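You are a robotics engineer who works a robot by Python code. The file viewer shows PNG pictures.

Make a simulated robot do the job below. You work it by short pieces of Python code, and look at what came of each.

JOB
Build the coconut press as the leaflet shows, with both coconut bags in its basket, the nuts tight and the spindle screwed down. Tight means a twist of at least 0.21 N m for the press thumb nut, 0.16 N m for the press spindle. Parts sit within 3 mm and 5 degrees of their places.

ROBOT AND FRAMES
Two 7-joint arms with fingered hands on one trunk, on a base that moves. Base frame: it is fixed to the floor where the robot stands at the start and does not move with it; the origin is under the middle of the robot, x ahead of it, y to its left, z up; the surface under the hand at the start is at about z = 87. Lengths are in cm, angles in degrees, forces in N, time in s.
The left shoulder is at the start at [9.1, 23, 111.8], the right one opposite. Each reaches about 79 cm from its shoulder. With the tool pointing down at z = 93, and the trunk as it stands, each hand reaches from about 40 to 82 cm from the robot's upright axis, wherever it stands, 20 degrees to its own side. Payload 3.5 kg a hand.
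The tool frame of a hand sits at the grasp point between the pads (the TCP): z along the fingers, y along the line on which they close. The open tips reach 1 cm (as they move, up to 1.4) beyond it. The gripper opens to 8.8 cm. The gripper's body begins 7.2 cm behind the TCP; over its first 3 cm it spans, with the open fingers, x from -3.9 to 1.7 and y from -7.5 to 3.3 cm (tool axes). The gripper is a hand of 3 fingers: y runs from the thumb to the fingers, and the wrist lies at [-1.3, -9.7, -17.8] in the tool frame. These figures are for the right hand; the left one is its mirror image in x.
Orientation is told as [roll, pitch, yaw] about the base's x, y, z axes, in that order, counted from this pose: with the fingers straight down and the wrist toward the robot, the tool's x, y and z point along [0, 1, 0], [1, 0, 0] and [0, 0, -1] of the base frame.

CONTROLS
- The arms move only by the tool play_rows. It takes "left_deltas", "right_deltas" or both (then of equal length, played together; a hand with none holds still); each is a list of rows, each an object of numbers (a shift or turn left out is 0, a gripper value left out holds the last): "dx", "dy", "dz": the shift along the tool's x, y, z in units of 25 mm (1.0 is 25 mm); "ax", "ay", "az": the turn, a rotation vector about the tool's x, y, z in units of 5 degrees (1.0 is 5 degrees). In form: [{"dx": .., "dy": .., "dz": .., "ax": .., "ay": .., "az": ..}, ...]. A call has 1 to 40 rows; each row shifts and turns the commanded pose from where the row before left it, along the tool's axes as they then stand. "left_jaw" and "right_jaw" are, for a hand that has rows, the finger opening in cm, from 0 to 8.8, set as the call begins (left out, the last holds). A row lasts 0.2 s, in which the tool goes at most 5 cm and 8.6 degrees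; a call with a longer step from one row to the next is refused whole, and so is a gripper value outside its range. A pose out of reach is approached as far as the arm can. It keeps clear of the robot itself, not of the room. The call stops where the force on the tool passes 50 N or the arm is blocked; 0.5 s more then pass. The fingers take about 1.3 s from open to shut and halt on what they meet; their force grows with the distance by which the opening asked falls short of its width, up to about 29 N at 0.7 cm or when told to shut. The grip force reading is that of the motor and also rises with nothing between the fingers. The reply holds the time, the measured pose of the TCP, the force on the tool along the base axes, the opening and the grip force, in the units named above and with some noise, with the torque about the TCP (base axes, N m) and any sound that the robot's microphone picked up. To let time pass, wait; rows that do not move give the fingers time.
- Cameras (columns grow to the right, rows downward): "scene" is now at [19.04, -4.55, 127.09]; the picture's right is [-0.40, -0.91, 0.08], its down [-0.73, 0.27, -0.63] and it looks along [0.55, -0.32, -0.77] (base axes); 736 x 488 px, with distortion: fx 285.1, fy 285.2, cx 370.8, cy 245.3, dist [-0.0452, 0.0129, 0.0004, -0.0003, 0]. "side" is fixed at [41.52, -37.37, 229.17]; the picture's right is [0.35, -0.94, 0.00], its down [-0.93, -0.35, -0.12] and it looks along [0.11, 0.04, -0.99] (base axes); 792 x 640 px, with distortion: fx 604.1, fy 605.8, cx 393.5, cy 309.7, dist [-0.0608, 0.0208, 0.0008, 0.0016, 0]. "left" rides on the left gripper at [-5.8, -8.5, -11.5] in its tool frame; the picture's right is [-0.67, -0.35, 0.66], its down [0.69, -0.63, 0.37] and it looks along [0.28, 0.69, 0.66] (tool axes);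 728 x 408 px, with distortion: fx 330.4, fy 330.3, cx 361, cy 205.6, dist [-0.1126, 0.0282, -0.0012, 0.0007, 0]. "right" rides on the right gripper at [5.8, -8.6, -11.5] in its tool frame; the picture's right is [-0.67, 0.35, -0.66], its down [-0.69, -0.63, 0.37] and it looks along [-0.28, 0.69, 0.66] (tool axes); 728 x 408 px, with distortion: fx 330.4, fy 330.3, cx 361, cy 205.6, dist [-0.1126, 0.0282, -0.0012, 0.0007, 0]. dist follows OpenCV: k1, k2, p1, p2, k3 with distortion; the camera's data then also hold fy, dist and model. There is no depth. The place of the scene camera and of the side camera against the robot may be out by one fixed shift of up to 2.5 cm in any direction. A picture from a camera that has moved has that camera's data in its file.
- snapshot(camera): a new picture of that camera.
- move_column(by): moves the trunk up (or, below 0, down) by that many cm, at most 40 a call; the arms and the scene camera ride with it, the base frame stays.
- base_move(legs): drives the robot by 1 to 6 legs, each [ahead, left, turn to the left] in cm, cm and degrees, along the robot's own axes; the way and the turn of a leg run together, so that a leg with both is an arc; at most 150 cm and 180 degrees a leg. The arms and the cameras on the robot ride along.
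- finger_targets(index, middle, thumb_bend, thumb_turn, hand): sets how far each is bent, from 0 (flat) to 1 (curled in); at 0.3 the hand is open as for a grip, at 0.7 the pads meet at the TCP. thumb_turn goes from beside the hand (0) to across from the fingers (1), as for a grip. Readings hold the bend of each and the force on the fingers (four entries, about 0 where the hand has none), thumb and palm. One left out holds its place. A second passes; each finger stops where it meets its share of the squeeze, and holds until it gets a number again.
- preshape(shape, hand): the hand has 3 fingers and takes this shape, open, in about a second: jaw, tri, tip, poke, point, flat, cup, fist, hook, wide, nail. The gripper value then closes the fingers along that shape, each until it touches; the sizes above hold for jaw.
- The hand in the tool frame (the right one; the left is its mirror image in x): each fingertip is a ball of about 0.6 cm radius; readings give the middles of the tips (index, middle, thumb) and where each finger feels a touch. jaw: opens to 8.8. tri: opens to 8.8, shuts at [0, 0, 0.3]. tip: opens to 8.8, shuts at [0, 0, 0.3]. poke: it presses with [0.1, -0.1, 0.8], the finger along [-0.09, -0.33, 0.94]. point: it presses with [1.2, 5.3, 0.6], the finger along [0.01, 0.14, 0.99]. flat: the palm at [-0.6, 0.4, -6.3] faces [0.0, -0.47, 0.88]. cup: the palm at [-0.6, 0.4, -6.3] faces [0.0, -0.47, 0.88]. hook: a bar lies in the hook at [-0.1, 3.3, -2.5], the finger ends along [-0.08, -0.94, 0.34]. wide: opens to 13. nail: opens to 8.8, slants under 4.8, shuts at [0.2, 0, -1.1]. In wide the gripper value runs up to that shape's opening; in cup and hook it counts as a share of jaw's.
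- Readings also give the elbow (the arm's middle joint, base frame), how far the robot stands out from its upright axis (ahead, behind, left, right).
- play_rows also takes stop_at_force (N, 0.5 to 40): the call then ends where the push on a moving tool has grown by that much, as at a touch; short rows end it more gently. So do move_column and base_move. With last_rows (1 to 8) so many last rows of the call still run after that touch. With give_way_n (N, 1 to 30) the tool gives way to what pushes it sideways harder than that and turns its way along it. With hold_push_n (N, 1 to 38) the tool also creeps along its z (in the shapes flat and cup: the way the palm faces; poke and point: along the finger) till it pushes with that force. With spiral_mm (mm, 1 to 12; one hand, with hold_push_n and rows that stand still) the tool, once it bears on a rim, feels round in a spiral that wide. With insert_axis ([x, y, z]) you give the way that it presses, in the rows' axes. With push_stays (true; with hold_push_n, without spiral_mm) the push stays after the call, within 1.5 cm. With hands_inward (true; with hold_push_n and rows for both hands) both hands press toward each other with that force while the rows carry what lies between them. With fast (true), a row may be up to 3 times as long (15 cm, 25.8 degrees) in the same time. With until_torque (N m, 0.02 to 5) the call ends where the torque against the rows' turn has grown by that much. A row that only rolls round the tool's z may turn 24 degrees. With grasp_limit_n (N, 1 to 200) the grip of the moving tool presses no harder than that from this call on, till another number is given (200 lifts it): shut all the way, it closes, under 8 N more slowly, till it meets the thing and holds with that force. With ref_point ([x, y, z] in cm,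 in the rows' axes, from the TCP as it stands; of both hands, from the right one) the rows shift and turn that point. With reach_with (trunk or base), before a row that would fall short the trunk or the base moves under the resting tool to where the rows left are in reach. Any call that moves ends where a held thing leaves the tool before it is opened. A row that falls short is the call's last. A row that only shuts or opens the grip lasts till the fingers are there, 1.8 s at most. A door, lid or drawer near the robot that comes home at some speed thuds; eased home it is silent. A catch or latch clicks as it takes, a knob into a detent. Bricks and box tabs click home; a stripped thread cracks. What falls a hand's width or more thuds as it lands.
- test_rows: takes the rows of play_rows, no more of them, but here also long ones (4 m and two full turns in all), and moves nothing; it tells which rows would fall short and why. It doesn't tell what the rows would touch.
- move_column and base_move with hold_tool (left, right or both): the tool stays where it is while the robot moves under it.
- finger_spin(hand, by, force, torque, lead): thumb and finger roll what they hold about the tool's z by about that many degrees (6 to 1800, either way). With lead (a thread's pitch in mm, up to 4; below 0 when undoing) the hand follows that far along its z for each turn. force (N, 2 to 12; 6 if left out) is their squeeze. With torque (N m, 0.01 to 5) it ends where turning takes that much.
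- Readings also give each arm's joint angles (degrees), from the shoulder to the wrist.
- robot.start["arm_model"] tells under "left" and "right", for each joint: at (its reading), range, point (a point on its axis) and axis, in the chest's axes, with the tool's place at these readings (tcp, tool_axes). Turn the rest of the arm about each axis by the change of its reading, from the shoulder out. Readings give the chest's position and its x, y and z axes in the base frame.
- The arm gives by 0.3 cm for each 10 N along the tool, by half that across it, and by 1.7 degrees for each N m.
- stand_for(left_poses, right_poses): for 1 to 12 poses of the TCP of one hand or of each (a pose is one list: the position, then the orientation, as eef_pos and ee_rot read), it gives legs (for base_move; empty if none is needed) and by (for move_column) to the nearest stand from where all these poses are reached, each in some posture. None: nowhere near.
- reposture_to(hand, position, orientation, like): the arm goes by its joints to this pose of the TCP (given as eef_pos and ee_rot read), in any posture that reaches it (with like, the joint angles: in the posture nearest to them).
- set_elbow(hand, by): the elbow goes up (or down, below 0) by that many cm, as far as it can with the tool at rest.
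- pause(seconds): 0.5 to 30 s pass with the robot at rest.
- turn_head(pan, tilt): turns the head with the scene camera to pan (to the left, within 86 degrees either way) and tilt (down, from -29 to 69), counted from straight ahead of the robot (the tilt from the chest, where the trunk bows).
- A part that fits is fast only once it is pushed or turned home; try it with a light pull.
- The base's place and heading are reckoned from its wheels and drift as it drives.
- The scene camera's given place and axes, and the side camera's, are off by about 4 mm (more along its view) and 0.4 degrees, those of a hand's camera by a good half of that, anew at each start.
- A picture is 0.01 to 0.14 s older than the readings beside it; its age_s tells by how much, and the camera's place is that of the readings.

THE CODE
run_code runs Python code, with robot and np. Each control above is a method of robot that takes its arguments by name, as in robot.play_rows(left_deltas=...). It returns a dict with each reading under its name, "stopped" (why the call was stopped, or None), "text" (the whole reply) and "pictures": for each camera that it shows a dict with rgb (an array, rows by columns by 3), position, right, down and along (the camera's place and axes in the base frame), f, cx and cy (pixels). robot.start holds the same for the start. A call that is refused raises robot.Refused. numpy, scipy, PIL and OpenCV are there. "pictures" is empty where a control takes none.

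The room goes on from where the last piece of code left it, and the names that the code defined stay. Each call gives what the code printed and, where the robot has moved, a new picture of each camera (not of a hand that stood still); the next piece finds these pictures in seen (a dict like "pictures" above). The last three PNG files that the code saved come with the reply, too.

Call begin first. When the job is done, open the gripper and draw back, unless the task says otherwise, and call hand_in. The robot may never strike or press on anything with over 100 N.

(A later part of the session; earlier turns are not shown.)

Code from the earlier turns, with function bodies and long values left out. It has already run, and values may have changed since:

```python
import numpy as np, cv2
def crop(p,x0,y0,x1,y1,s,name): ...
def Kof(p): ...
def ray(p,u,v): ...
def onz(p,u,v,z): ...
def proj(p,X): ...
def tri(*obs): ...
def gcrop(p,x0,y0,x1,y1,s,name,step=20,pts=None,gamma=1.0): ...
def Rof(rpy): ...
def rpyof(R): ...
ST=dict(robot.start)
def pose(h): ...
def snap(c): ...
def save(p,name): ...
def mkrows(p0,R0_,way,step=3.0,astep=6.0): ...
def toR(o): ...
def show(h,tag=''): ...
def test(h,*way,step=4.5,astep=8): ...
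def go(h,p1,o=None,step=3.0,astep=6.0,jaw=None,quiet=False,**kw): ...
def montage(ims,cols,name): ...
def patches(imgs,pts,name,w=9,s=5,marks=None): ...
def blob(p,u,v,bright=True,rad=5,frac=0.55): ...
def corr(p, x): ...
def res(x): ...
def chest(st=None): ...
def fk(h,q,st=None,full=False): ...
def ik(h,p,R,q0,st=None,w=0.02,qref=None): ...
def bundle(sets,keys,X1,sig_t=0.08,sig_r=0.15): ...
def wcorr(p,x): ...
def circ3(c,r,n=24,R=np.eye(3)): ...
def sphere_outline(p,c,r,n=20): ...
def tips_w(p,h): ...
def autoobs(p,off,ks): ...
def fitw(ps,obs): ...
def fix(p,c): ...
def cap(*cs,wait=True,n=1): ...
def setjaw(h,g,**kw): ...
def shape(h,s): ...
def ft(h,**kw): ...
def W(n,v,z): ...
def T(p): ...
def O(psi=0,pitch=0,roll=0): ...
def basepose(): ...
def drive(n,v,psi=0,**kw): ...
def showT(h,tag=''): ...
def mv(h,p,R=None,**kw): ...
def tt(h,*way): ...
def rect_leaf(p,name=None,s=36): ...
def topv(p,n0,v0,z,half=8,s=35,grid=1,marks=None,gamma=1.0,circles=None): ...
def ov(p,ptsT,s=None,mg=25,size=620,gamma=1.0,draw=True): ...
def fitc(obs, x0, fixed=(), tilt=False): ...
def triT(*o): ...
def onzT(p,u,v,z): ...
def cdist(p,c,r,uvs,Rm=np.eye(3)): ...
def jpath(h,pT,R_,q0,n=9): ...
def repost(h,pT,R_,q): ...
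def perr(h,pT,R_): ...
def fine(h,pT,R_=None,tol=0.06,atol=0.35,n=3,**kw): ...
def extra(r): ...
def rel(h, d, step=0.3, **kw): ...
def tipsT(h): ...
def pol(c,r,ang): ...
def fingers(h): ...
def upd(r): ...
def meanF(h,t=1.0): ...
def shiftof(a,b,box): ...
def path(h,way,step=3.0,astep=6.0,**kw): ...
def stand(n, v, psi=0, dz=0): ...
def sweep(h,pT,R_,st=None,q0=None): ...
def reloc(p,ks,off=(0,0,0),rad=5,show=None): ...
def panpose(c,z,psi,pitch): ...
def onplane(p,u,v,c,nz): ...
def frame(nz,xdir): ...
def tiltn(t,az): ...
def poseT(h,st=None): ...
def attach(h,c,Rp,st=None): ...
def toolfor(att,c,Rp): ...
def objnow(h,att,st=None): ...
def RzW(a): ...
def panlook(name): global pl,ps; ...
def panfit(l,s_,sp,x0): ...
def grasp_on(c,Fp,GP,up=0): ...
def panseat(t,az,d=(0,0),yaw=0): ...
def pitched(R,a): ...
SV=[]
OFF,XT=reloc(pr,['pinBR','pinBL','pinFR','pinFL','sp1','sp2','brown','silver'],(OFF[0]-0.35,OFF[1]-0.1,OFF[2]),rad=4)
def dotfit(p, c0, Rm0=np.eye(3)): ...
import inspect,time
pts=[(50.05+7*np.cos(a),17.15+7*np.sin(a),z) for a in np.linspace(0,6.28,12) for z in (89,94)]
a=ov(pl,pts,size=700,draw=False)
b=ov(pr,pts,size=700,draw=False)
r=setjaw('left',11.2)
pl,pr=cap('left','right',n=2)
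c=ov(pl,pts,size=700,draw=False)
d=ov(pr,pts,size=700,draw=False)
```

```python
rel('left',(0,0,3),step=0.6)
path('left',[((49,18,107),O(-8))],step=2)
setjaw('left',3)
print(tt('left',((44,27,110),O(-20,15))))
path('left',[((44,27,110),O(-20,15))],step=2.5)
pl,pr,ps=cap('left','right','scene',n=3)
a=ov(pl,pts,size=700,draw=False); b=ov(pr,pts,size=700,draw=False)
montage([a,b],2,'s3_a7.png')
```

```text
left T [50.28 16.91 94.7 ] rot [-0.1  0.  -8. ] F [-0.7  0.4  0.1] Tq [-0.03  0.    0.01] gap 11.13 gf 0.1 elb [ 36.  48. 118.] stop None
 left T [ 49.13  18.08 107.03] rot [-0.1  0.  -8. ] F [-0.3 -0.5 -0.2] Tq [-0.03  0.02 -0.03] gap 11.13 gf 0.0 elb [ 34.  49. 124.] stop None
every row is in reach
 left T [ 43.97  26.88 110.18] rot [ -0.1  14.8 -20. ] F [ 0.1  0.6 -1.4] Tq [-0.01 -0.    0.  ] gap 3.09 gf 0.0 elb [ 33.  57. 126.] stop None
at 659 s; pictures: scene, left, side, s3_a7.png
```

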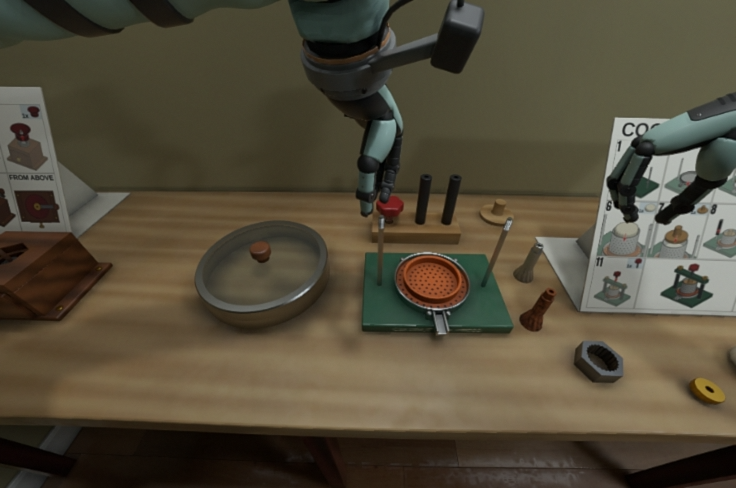

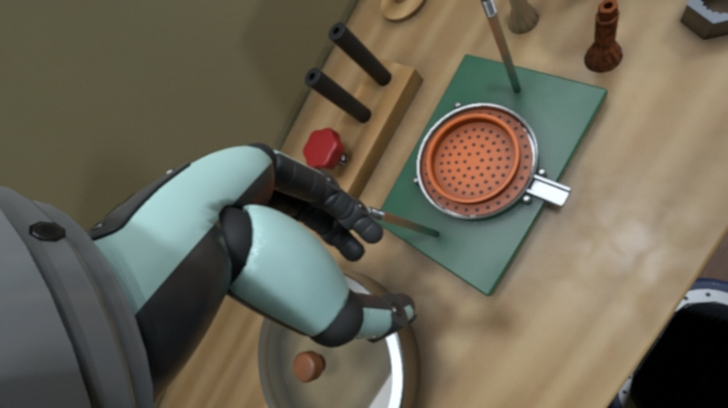

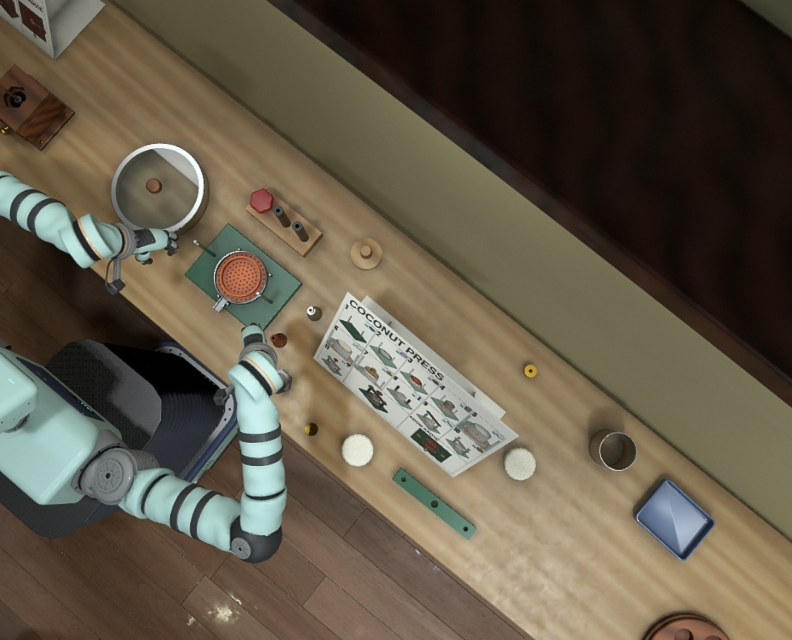

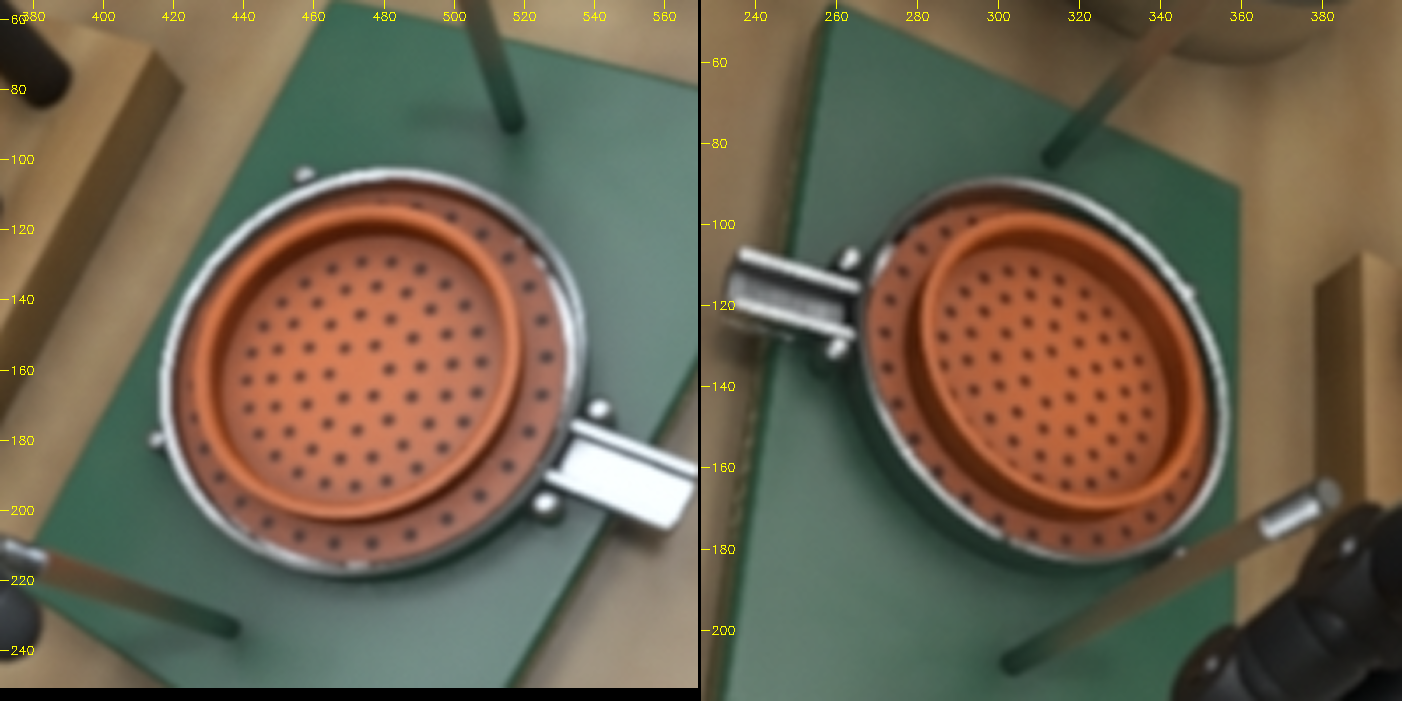

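```python
from scipy.optimize import least_squares
from scipy.ndimage import map_coordinates, gaussian_filter
import cv2
def prT(p,ptsT):
    return np.array([proj(p,W(*q)) for q in ptsT]).reshape(-1,2)
def circT(x,ang):
    n,v,z,r=x[:4]; a=x[4] if len(x)>4 else 0; b=x[5] if len(x)>4 else 0
    c,s=np.cos(ang),np.sin(ang)
    return np.stack([n+r*c,v+r*s,z+r*(c*np.tan(np.radians(a))+s*np.tan(np.radians(b)))],1)
def ridge(p,x,mode='bright',rad=3.5,ch=None,N=72,angs=None,sig=0.5):
    im=p['rgb'].astype(float); g=im.mean(2) if ch is None else im@np.array(ch,float)
    g=gaussian_filter(g,sig)
    ang=np.linspace(0,2*np.pi,N,endpoint=False) if angs is None else np.radians(angs)
    P0=prT(p,circT(x,ang)); P1=prT(p,circT(x,ang+0.01)); t=P1-P0; t/=np.linalg.norm(t,axis=1)[:,None]
    nr=np.stack([t[:,1],-t[:,0]],1); c=prT(p,[x[:3]])[0]; sg=np.sign(((P0-c)*nr).sum(1)); nr*=sg[:,None]
    s=np.arange(-rad,rad+.01,0.1); out=[]
    for a,q,m in zip(ang,P0,nr):
        if not(rad<q[0]<g.shape[1]-rad and rad<q[1]<g.shape[0]-rad): continue
        pr_=map_coordinates(g,[q[1]+s*m[1],q[0]+s*m[0]],order=3)
        f={'bright':pr_,'dark':-pr_,'fall':-np.gradient(pr_),'rise':np.gradient(pr_),'edge':np.abs(np.gradient(pr_))}[mode]
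        k=int(np.argmax(f))
        if 2<k<len(s)-3: out.append((a,*(q+s[k]*m),*m))
    return np.array(out)
def fitr(specs,x0,fixed=(),it=3,fs=0.4):
    x=np.array(x0,float); free=[i for i in range(len(x)) if i not in fixed]
    for k in range(it):
        E=[(s[0],ridge(s[0],x,**s[1])) for s in specs]
        def res(y):
            xx=x.copy(); xx[free]=y; o=[]
            for p,e in E:
                if len(e): o.append(((prT(p,circT(xx,e[:,0]))-e[:,1:3])*e[:,3:5]).sum(1))
            return np.concatenate(o)
        s=least_squares(res,x[free],loss='cauchy',f_scale=fs); x[free]=s.x
    print('fit',np.round(x,2),'n',[len(e) for p,e in E],'med',round(float(np.median(np.abs(s.fun))),2))
    return x
t0=time.time()
xp=fitr([(pl,dict(mode='bright',N=48)),(pr,dict(mode='bright',N=48))],(50.05,17.15,90.8,6.13,0,0))
xs=fitr([(pl,dict(mode='bright',N=48,ch=(1,0,0),rad=3)),(pr,dict(mode='bright',N=48,ch=(1,0,0),rad=3))],(50.05,17.15,91.5,4.56,0,0))
print(time.time()-t0)
a=topv(pl,50.1,17.2,xs[2],half=9,s=38,circles=[(xs[0],xs[1],xs[3])]); b=topv(pr,50.1,17.2,xs[2],half=9,s=38,circles=[(xs[0],xs[1],xs[3])])
montage([a,b],2,'s3_a8.png')
print(reloc(pl,['pinFR','pinFL','pinBR','pinBL','sp1','sp2','brown'],OFF)[0],reloc(pr,['pinFR','pinFL','postR'],OFF)[0])
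```

```text
fit [50.1  17.12 91.01  5.96 -2.5   1.95] n [48, 45] med 0.48
fit [50.04 17.18 91.48  4.51 -0.1  -0.24] n [48, 48] med 0.2
6.78246283531189
reloc [ 1.62 -1.95 -1.48] {'pinFR': np.float64(0.3), 'pinFL': np.float64(0.3), 'pinBR': np.float64(5.5), 'pinBL': np.float64(3.7), 'sp1': np.float64(0.6), 'sp2': np.float64(0.6), 'brown': np.float64(0.8)}
reloc [ 1.74 -2.24 -5.22] {'pinFR': np.float64(5.3), 'pinFL': np.float64(0.5), 'postR': np.float64(2.4)}
[ 1.62 -1.95 -1.48] [ 1.74 -2.24 -5.22]
at 659 s; pictures: s3_a8.png
```

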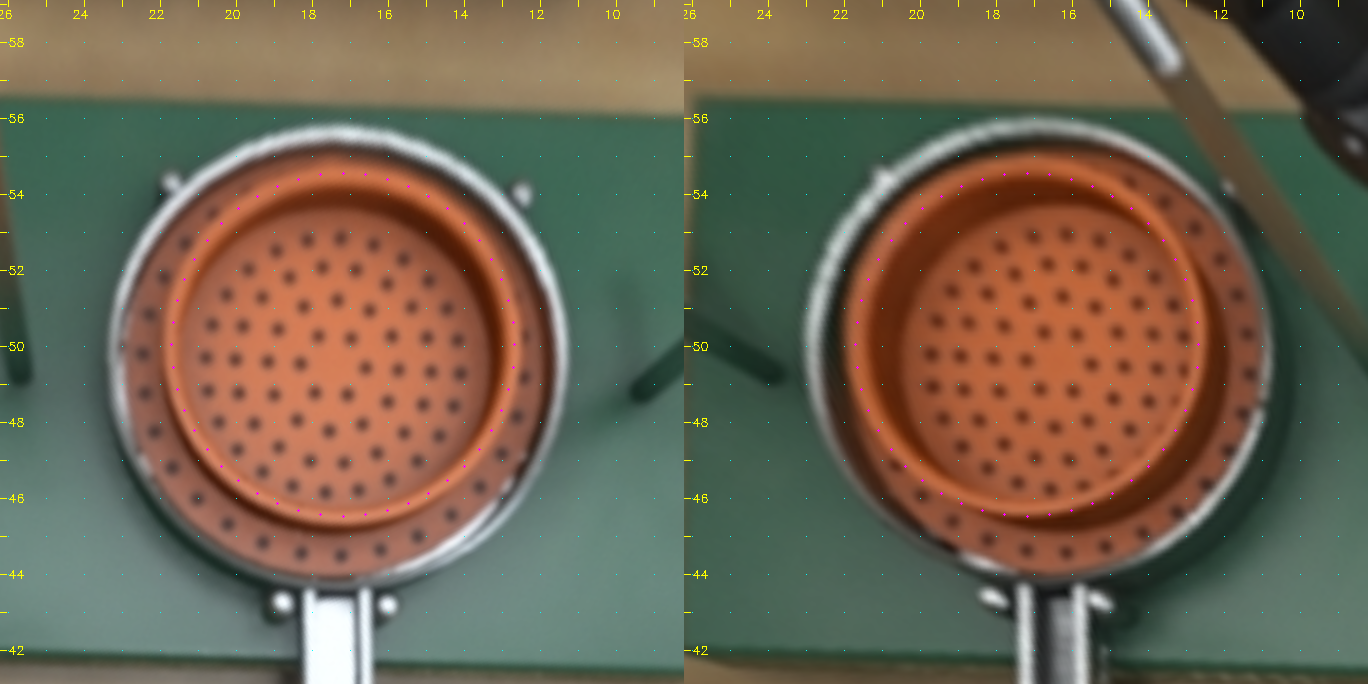

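```python
import os,glob
ks=[k for k,v in globals().items() if isinstance(v,dict) and 'rgb' in v]
print(ks)
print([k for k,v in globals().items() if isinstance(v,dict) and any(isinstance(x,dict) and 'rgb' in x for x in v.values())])
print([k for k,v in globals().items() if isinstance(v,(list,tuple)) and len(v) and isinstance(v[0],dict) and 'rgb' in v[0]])
print(os.getcwd(),sorted(glob.glob('*.png'),key=os.path.getmtime))
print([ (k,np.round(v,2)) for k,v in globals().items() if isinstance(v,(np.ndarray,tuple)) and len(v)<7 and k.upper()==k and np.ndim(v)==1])
```

```text
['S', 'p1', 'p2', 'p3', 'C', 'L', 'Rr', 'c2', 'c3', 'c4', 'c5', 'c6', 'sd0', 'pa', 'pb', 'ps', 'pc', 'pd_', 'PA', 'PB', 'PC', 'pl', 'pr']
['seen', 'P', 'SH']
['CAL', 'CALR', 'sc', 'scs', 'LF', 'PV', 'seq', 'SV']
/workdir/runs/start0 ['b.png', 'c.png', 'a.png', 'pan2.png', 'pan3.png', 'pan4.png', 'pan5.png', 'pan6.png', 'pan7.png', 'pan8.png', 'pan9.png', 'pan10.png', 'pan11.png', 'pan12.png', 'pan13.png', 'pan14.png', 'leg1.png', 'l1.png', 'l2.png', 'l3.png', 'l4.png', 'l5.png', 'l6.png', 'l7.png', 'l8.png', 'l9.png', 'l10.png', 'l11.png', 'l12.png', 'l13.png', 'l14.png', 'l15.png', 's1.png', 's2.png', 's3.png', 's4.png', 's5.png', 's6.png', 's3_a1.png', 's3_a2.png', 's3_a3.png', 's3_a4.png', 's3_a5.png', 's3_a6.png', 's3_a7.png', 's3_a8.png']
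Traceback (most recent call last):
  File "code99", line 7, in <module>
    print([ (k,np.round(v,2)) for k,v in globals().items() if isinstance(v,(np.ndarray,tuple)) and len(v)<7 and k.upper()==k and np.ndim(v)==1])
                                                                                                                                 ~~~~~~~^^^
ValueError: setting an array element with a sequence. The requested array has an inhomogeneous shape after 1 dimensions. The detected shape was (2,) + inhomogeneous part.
at 659 s; pictures: none, as the robot has not moved
```

View /workdir/runs/start0/s1.png

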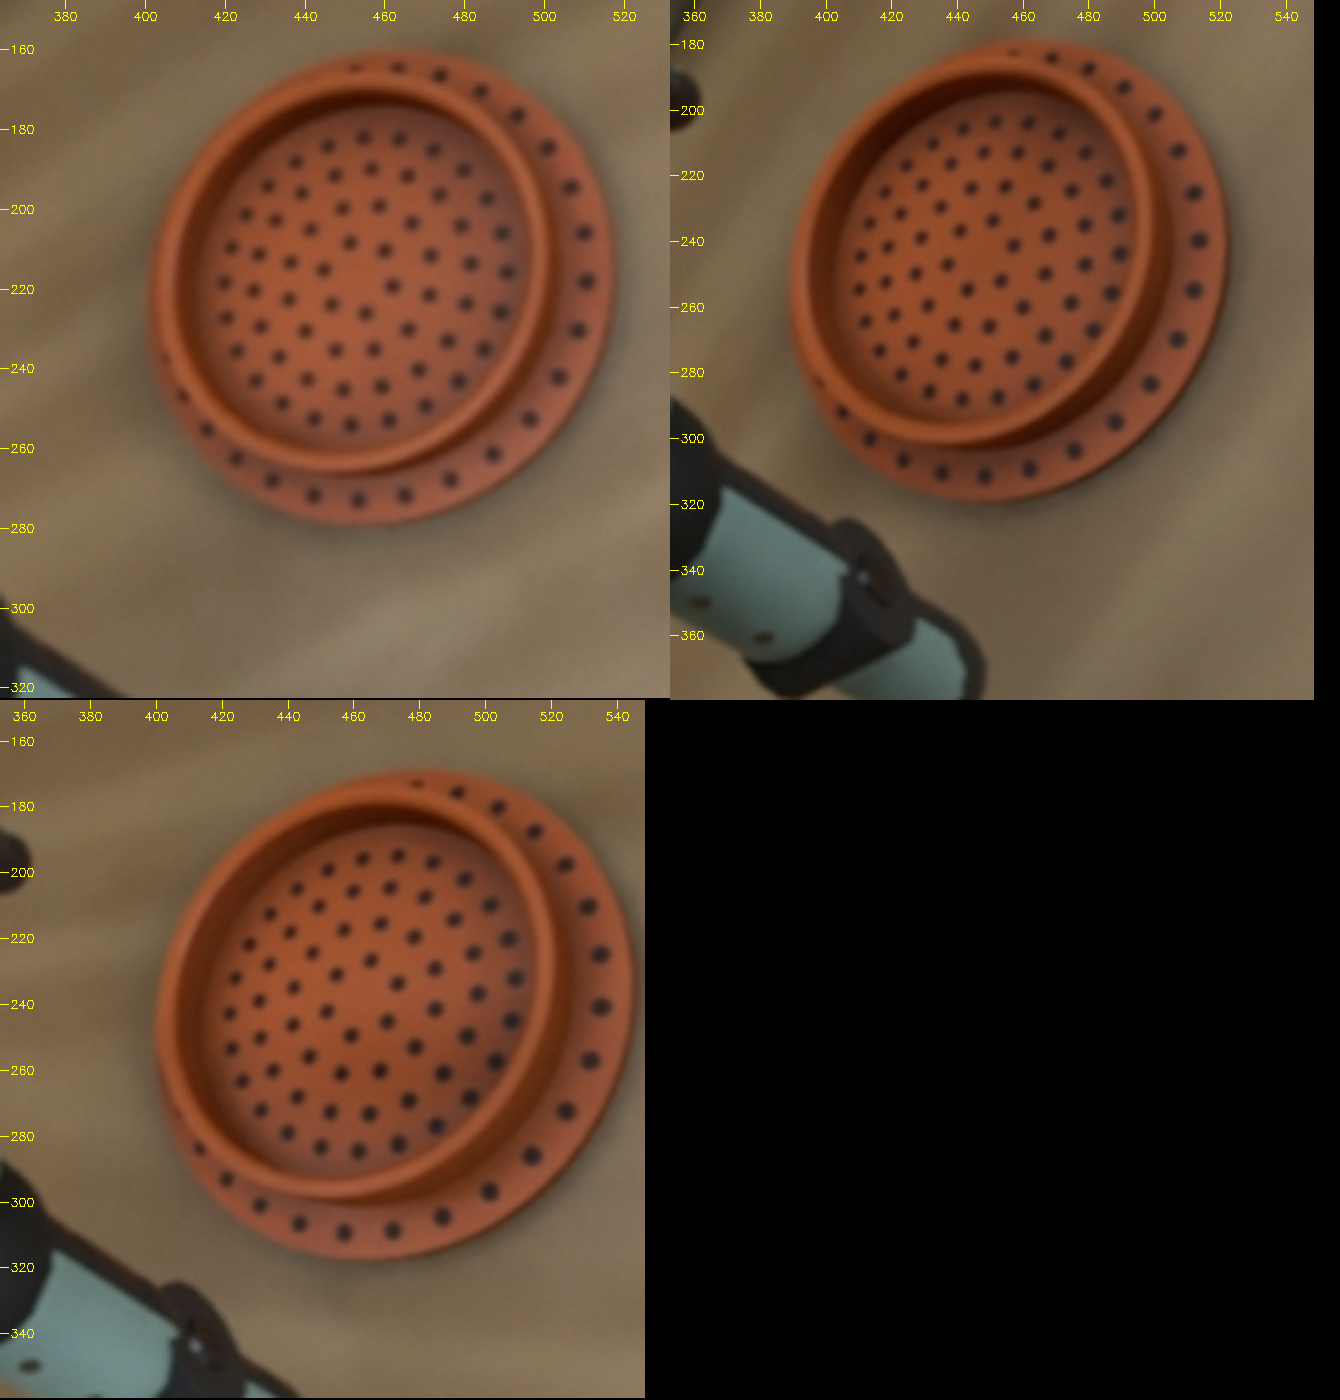

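View /workdir/runs/start0/s2.png

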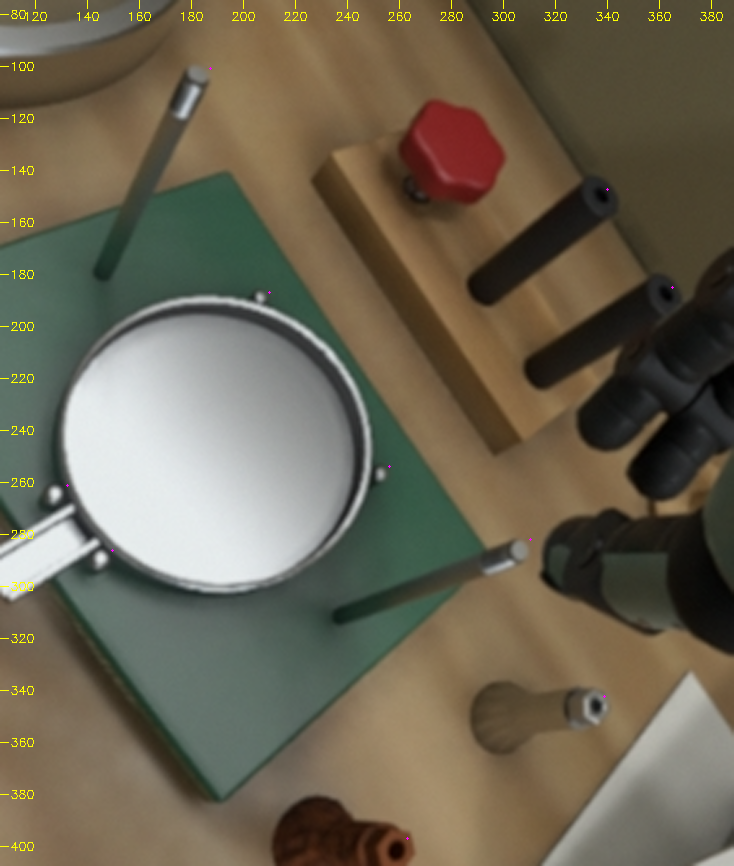

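```python
print(len(SV))
c0=triT((SV[0],451,215),(SV[1],446,243),(SV[2],462,236)); print(c0)
c0=c0[0] if isinstance(c0,tuple) else c0
x=fitr([(p,dict(mode='bright',N=36,ch=(1,0,0),rad=4)) for p in SV[:3]],(c0[0],c0[1],c0[2],4.55),it=3)
# floor: centre of hole pattern
print(triT((SV[0],453.7,217.5),(SV[1],447.2,243.8),(SV[2],460.5,239)))
print(triT((pl,473,160.5),(pr,312.8,136.3)))
```

```text
3
(array([69.31, 66.81, 87.04]), [0.22, 0.12, 0.11])
fit [69.06 66.74 88.43  4.63] n [36, 36, 36] med 0.4
(array([68.91, 66.74, 87.37]), [0.09, 0.04, 0.06])
(array([50.06, 17.21, 90.36]), [0.13, 0.13])
at 659 s; pictures: none, as the robot has not moved
```

```python
for k in ['pa','pb','pc','pd_','PA','PB','PC','p1','p2','p3','c2','c3','c4','c5','c6','L','Rr']:
    p=globals()[k]; print(k,np.round(T(p['position']),1),p['rgb'].shape)
ims=[]
for k in ['pa','pb','pc','pd_']:
    p=globals()[k]
    ims.append(topv(p,49.5,17.8,90.85,half=10,s=30))
montage(ims,2,'s3_a9.png')
```

```text
pa [ 37.3 -61.8  97.5] (408, 728, 3)
pb [ 37.3 -61.9  99. ] (408, 728, 3)
pc [ 37.4 -61.7 101.2] (408, 728, 3)
pd_ [ 51.7 -23.4 228.1] (640, 792, 3)
PA [ 30.9 -69.3  97.7] (408, 728, 3)
PB [ 29.4 -69.2  99.8] (408, 728, 3)
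PC [ 29.5 -69.3  99.8] (408, 728, 3)
p1 [ 16.4  -4.9 128.1] (488, 736, 3)
p2 [ 17.7  10.6 128.8] (488, 736, 3)
p3 [ 14.8   2.3 123.5] (488, 736, 3)
c2 [ 36.   27.1 125.6] (408, 728, 3)
c3 [ 41.    8.5 126.5] (408, 728, 3)
c4 [ 46.5   5.  129.3] (408, 728, 3)
c5 [ 32.9  24.1 126.7] (408, 728, 3)
c6 [ 43.7  15.8 126.6] (408, 728, 3)
L [ 41.4   7.3 132. ] (408, 728, 3)
Rr [ 36.2 -29.1 127.6] (408, 728, 3)
at 659 s; pictures: s3_a9.png
```

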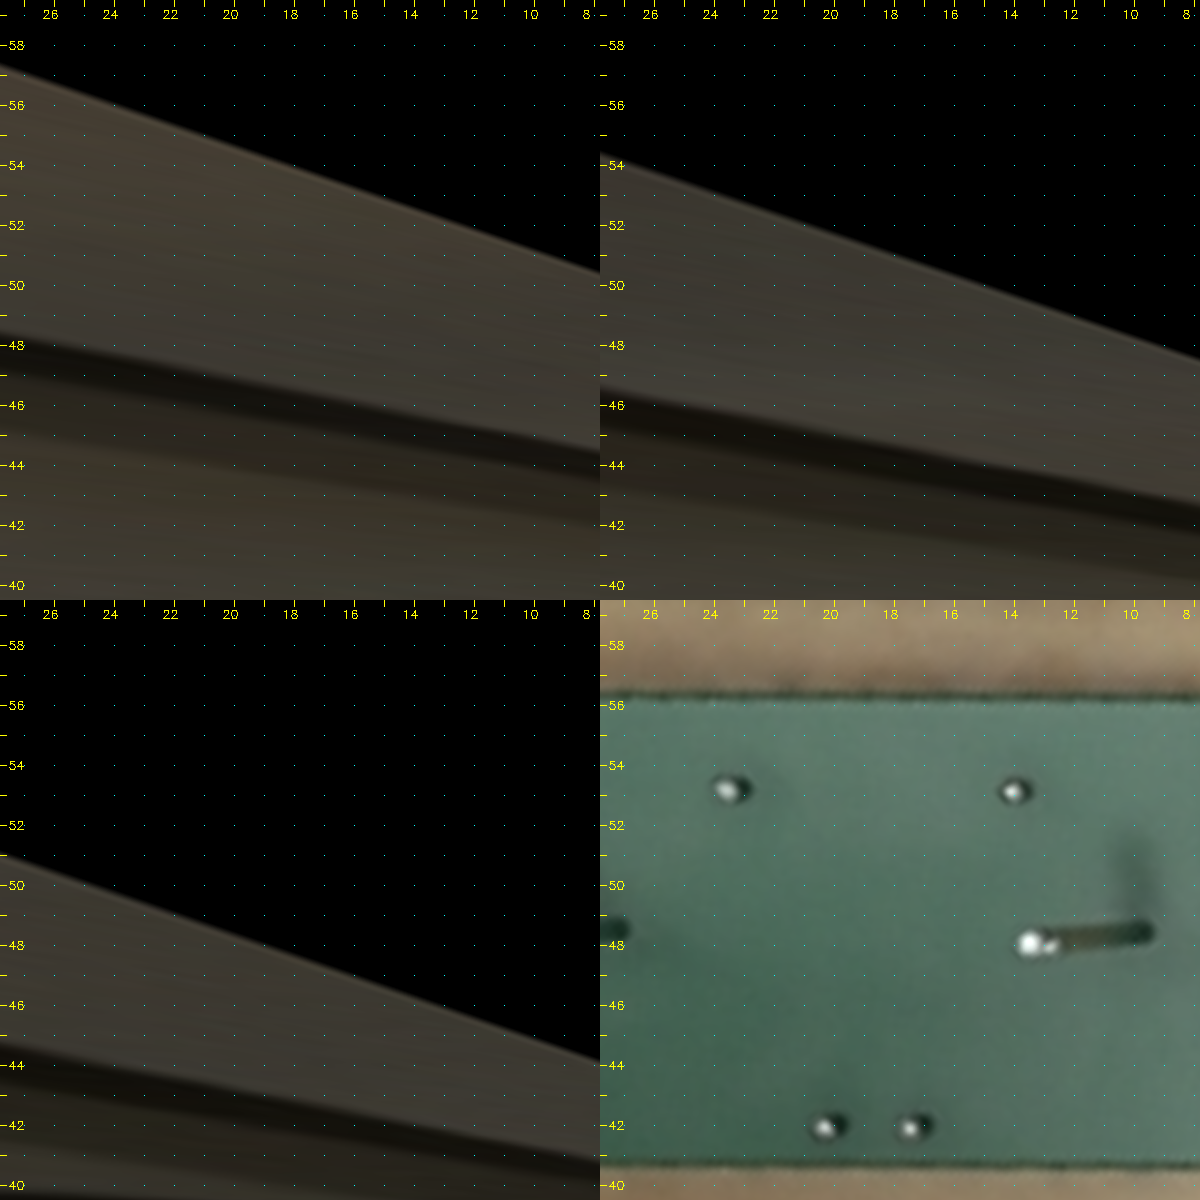

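View /workdir/runs/start0/s3.png

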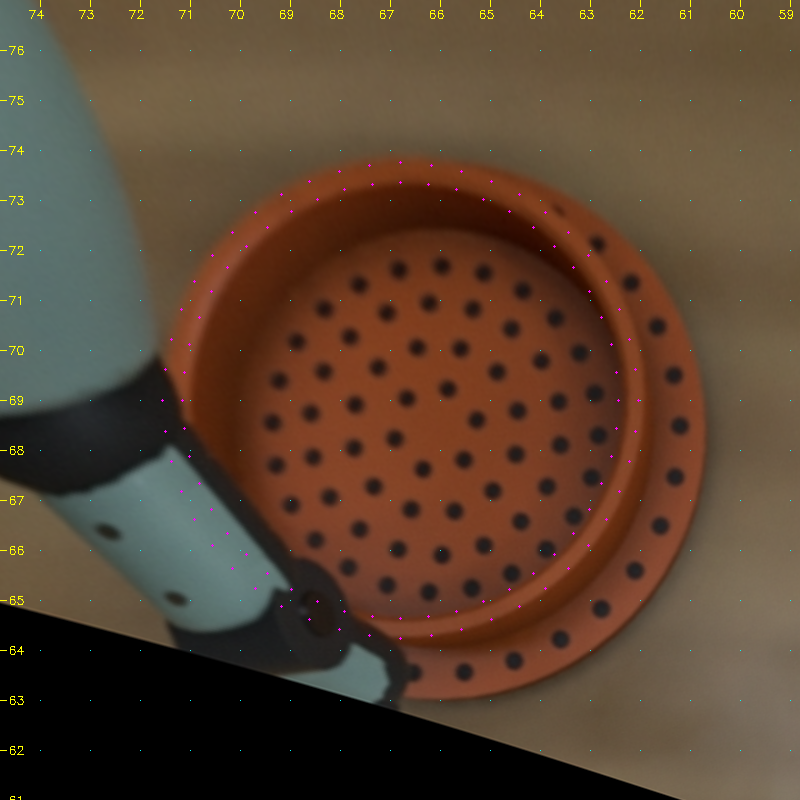

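View /workdir/runs/start0/pan4.png

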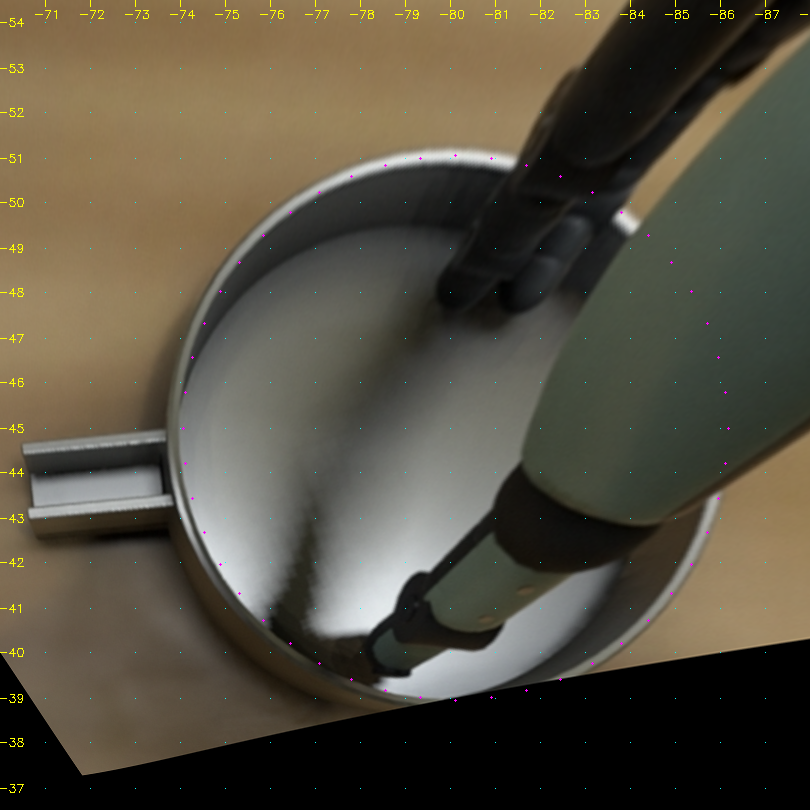

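```python
STR=np.array([50.04,17.18]); ZF=90.36; ZRING=91.5
def q(h): return np.round(ST[h+'_joint angles'],0)
print(q('left'),q('right'))
print(tt('right',((42,6,110),O(20,10))), tt('left',((42,42,110),O(-20,10))))
path('right',[((42,6,110),O(20,10))]); path('left',[((42,42,110),O(-20,10))])
print(q('left'),q('right'))
drive(-10,28,0)
drive(-10,-62,0)
print(basepose())
upd(robot.turn_head(pan=0,tilt=35))
```

```text
[ 126.   46.  -74.   96.  132. -104.   93.] [102.  96. -61. 107. 150. -97.  15.]
every row is in reach every row is in reach
 right T [ 42.13   5.91 110.26] rot [ 0. 10. 20.] F [ 0.5 -1.3 -0.6] Tq [ 0.01 -0.01 -0.01] gap 1.15 gf 0.0 elb [ 20. -20. 122.] stop None
 left T [ 42.1   42.18 110.19] rot [  0.   10.2 -20. ] F [0.6 0.3 0.1] Tq [ 0.02 -0.02  0.01] gap 3.09 gf 0.0 elb [ 25.  72. 123.] stop None
[ 118.   76.  -69.  118.  131. -100.   83.] [112.  88. -66. 118. 133. -98.  69.]
base [-9.47 28.32 -0.1 ] stop None out [50.7, 25.6, 49.7, 54.6]
base [ -9.13 -59.82   0.1 ] stop None out [50.7, 25.6, 49.5, 54.8]
(np.float64(-9.131396428424182), np.float64(-59.82497471179542), 0.09999999999999787)
at 670 s; pictures: scene, right, left, side
```

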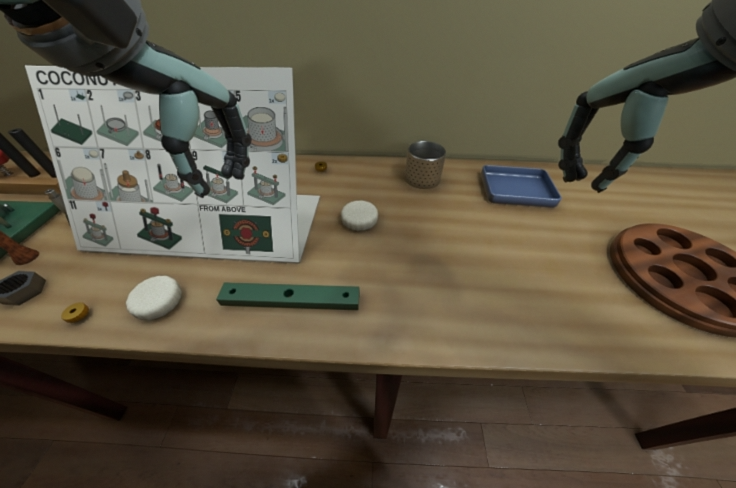

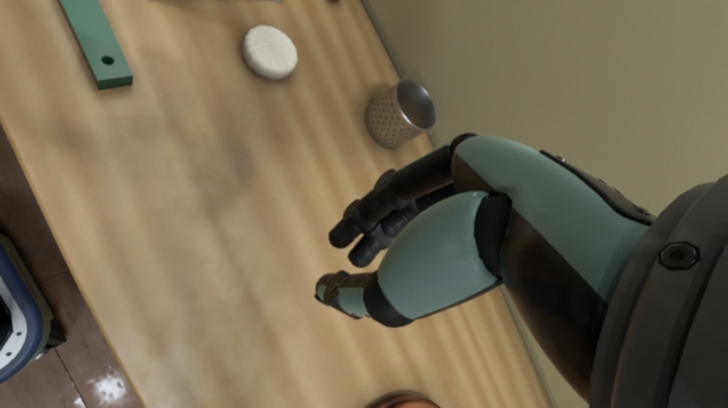

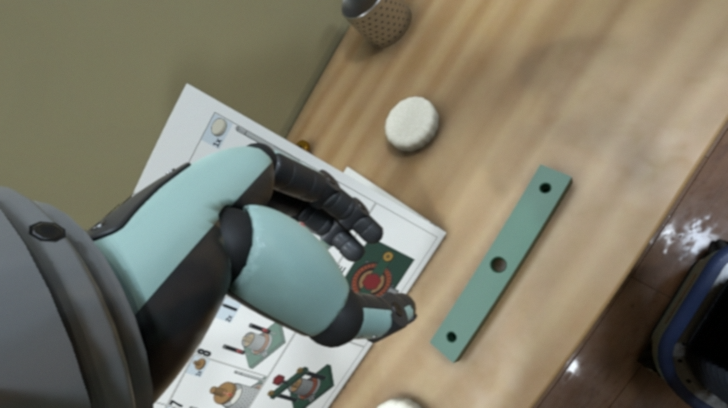

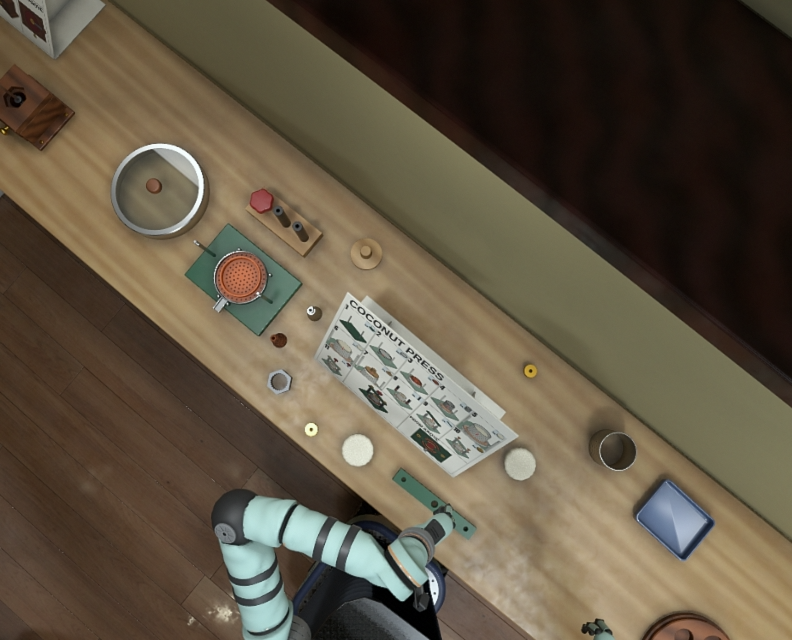

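```python
pl,pr,ps=cap('left','right','scene',n=3)
print('bag2',triT((pl,412,122),(pr,270,50),(ps,359.5,212)))
print('basket top',triT((pr,416,104),(ps,426,149)))
print('bar holes',[np.round(onzT(pl,u,v,88.5),1) for u,v in[(545,187),(498,264),(451,337)]])
print('bar hole R',triT((pl,545,187),(pr,108,60),(ps,346,294.5)))
print('edge',[np.round(onzT(pl,u,v,86.97),1) for u,v in[(700,168),(545,385)]],[np.round(onzT(pr,u,v,86.97),1) for u,v in[(5,135),(135,395)]])
a=gcrop(pr,350,65,450,165,7,'t1.png'); b=gcrop(pl,365,80,465,170,7,'t2.png'); c=gcrop(pr,225,10,315,95,7,'t3.png')
```

```text
bag2 (array([ 54.92, -57.62,  88.97]), [0.16, 0.11, 0.23])
basket top (array([ 70.19, -72.05,  94.31]), [0.12, 0.12])
bar holes [array([ 36.5, -56. ,  88.5]), array([ 36.8, -47.1,  88.5]), array([ 37. , -38.1,  88.5])]
bar hole R (array([ 36.47, -55.97,  88.58]), [0.02, 0.06, 0.08])
edge [array([ 26.2, -62.8,  87. ]), array([ 27.8, -39.5,  87. ])] [array([ 26.5, -60.4,  87. ]), array([ 25.3, -85.2,  87. ])]
at 671 s; pictures: scene, side, t1.png, t2.png, t3.png
```

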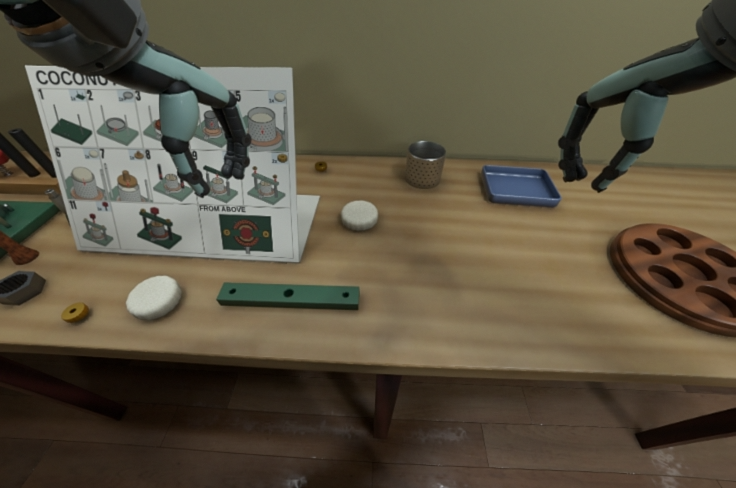

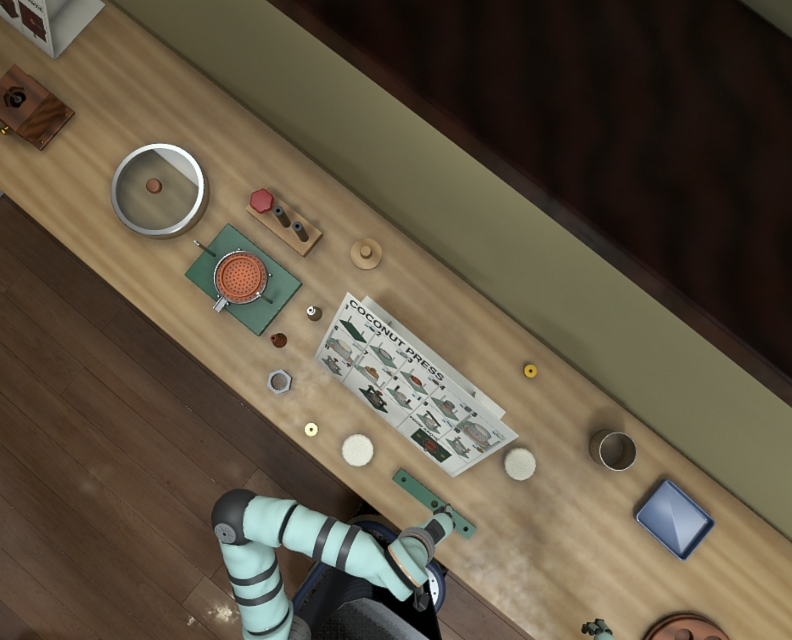

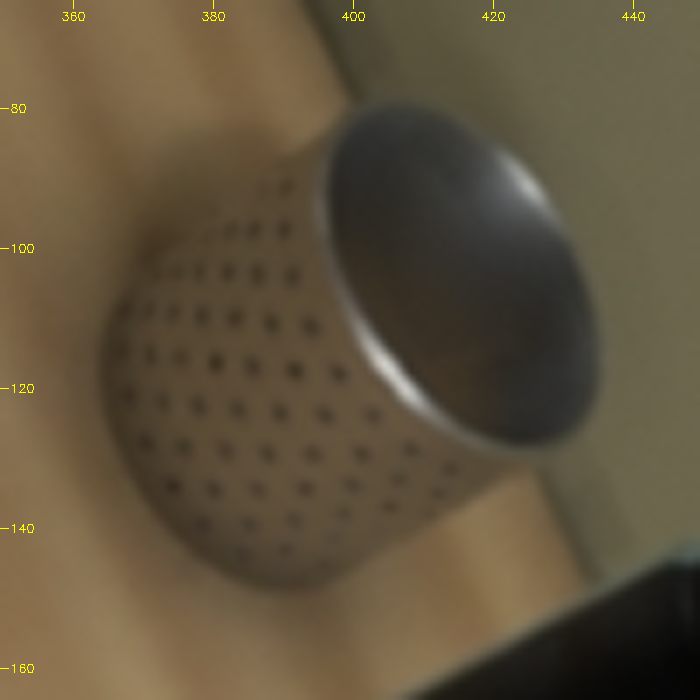

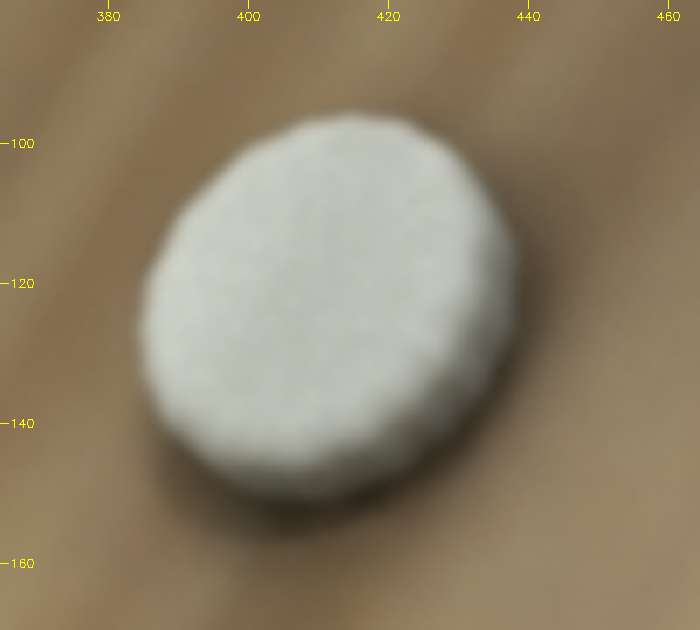

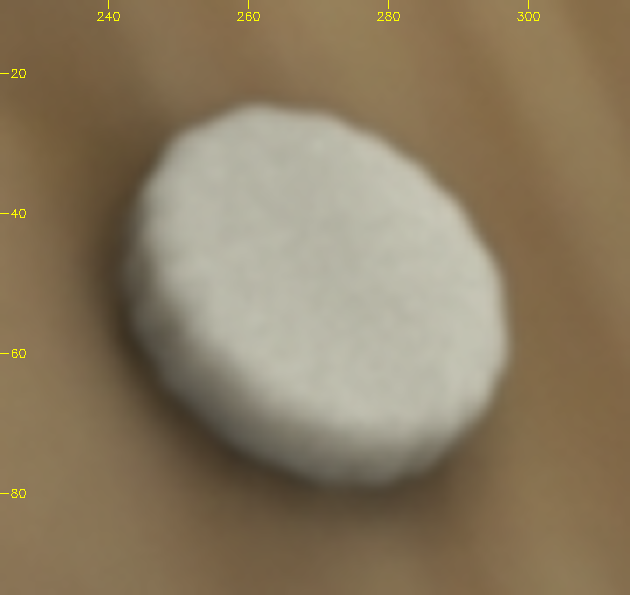

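```python
path('left',[((33,-55,110),O(-20,10))])
drive(-3,-59,0)
print(tt('right',((62,-78,108),O(5,5))), tt('right',((70.2,-72,104),O(0)),((70.2,-72,92),O(0))))
print(tt('left',((50,-57,104),O(-15)),((55,-57.6,98),O(-15)),((55,-57.6,88.5),O(-15))))
shape('right','wide'); shape('left','jaw')
path('right',[((64,-78,106),O(5,5))])
path('left',[((46,-56,106),O(-15,8))])
print(q('left'),q('right'))
pl,pr,ps=cap('left','right','scene',n=3)
```

```text
left T [ 32.84 -54.94 110.06] rot [  0.3  10.  -20. ] F [-0.3 -0.3  0.8] Tq [0.03 0.01 0.01] gap 3.09 gf 0.0 elb [ 23. -23. 126.] stop None
base [ -3.1  -58.39  -0.3 ] stop None out [50.4, 25.7, 41.9, 54.7]
every row is in reach every row is in reach
every row is in reach
 right T [ 64.13 -77.85 105.61] rot [-0.1  5.2  5.1] F [0.8 0.2 0.1] Tq [-0.04  0.01  0.  ] gap 12.99 gf 0.1 elb [ 33. -95. 118.] stop None
 left T [ 45.84 -56.02 105.98] rot [ -0.2   8.2 -15.1] F [ 0.5 -0.7 -0.9] Tq [-0.03 -0.03 -0.02] gap 8.19 gf 0.0 elb [ 32. -25. 123.] stop None
[120.  52. -76. 107. 117. -96.  98.] [107.  56. -70.  70. 109. -91.  62.]
at 682 s; pictures: scene, right, left, side
```

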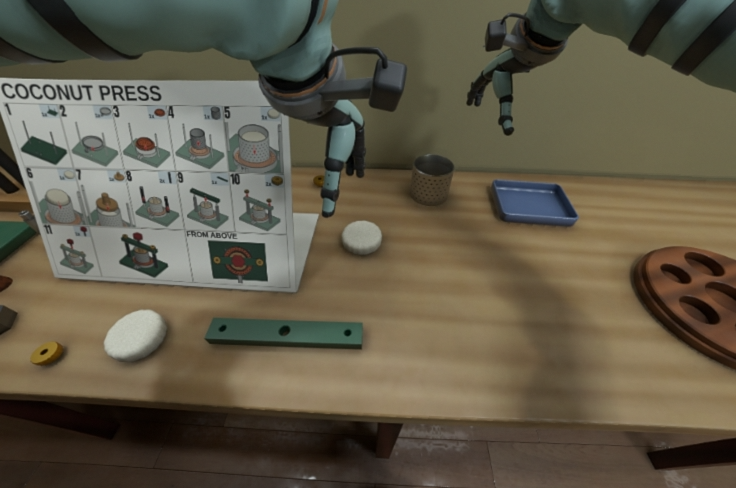

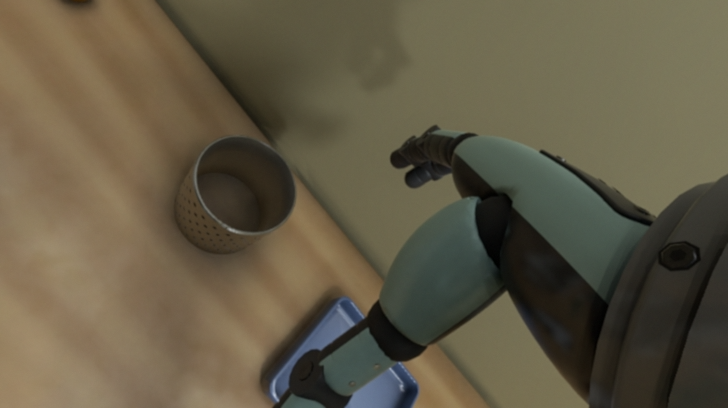

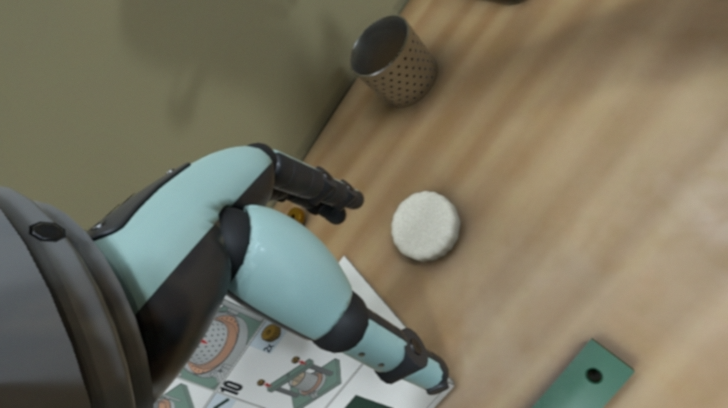

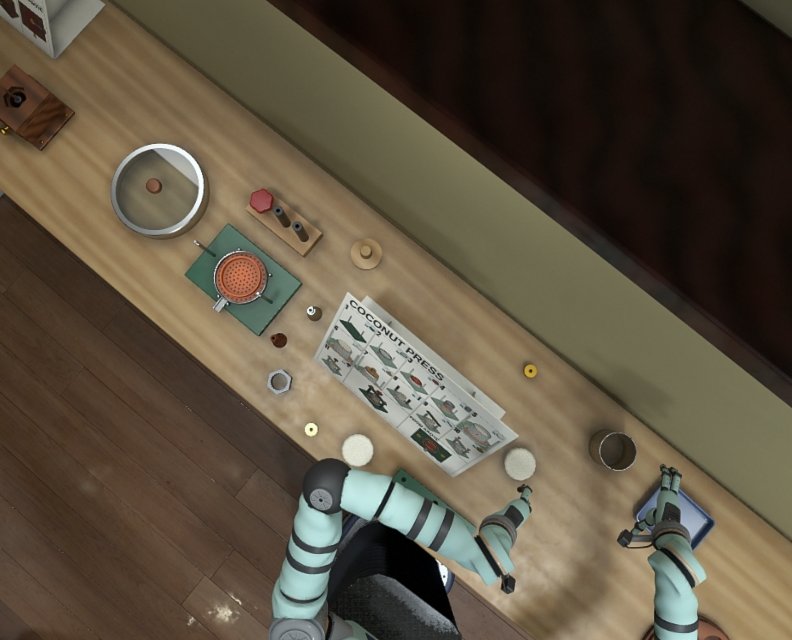

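```python
B1=(pl,pr,ps)
c0=triT((pr,245,185),(pl,379,45)); print(c0)
xb=fitr([(pr,dict(mode='bright',N=40,rad=4)),(pl,dict(mode='bright',N=40,rad=2.5))],(*c0[0],4.0),it=3)
a=topv(pr,xb[0],xb[1],xb[2],half=7,s=48,circles=[(xb[0],xb[1],xb[3])],gamma=0.7); b=topv(pl,xb[0],xb[1],xb[2],half=7,s=48,circles=[(xb[0],xb[1],xb[3])],gamma=0.7)
c=topv(pr,xb[0],xb[1],86.97,half=7,s=48,circles=[(xb[0],xb[1],xb[3])],gamma=0.7); d=topv(pl,55,-57.6,88.6,half=7,s=48,circles=[(55,-57.6,3.65)])
montage([a,b,c,d],2,'s4_1.png')
```

```text
(array([ 69.61, -71.83,  94.59]), [0.03, 0.03])
fit [ 70.25 -71.94  94.35   4.19] n [30, 17] med 0.51
at 682 s; pictures: s4_1.png
```

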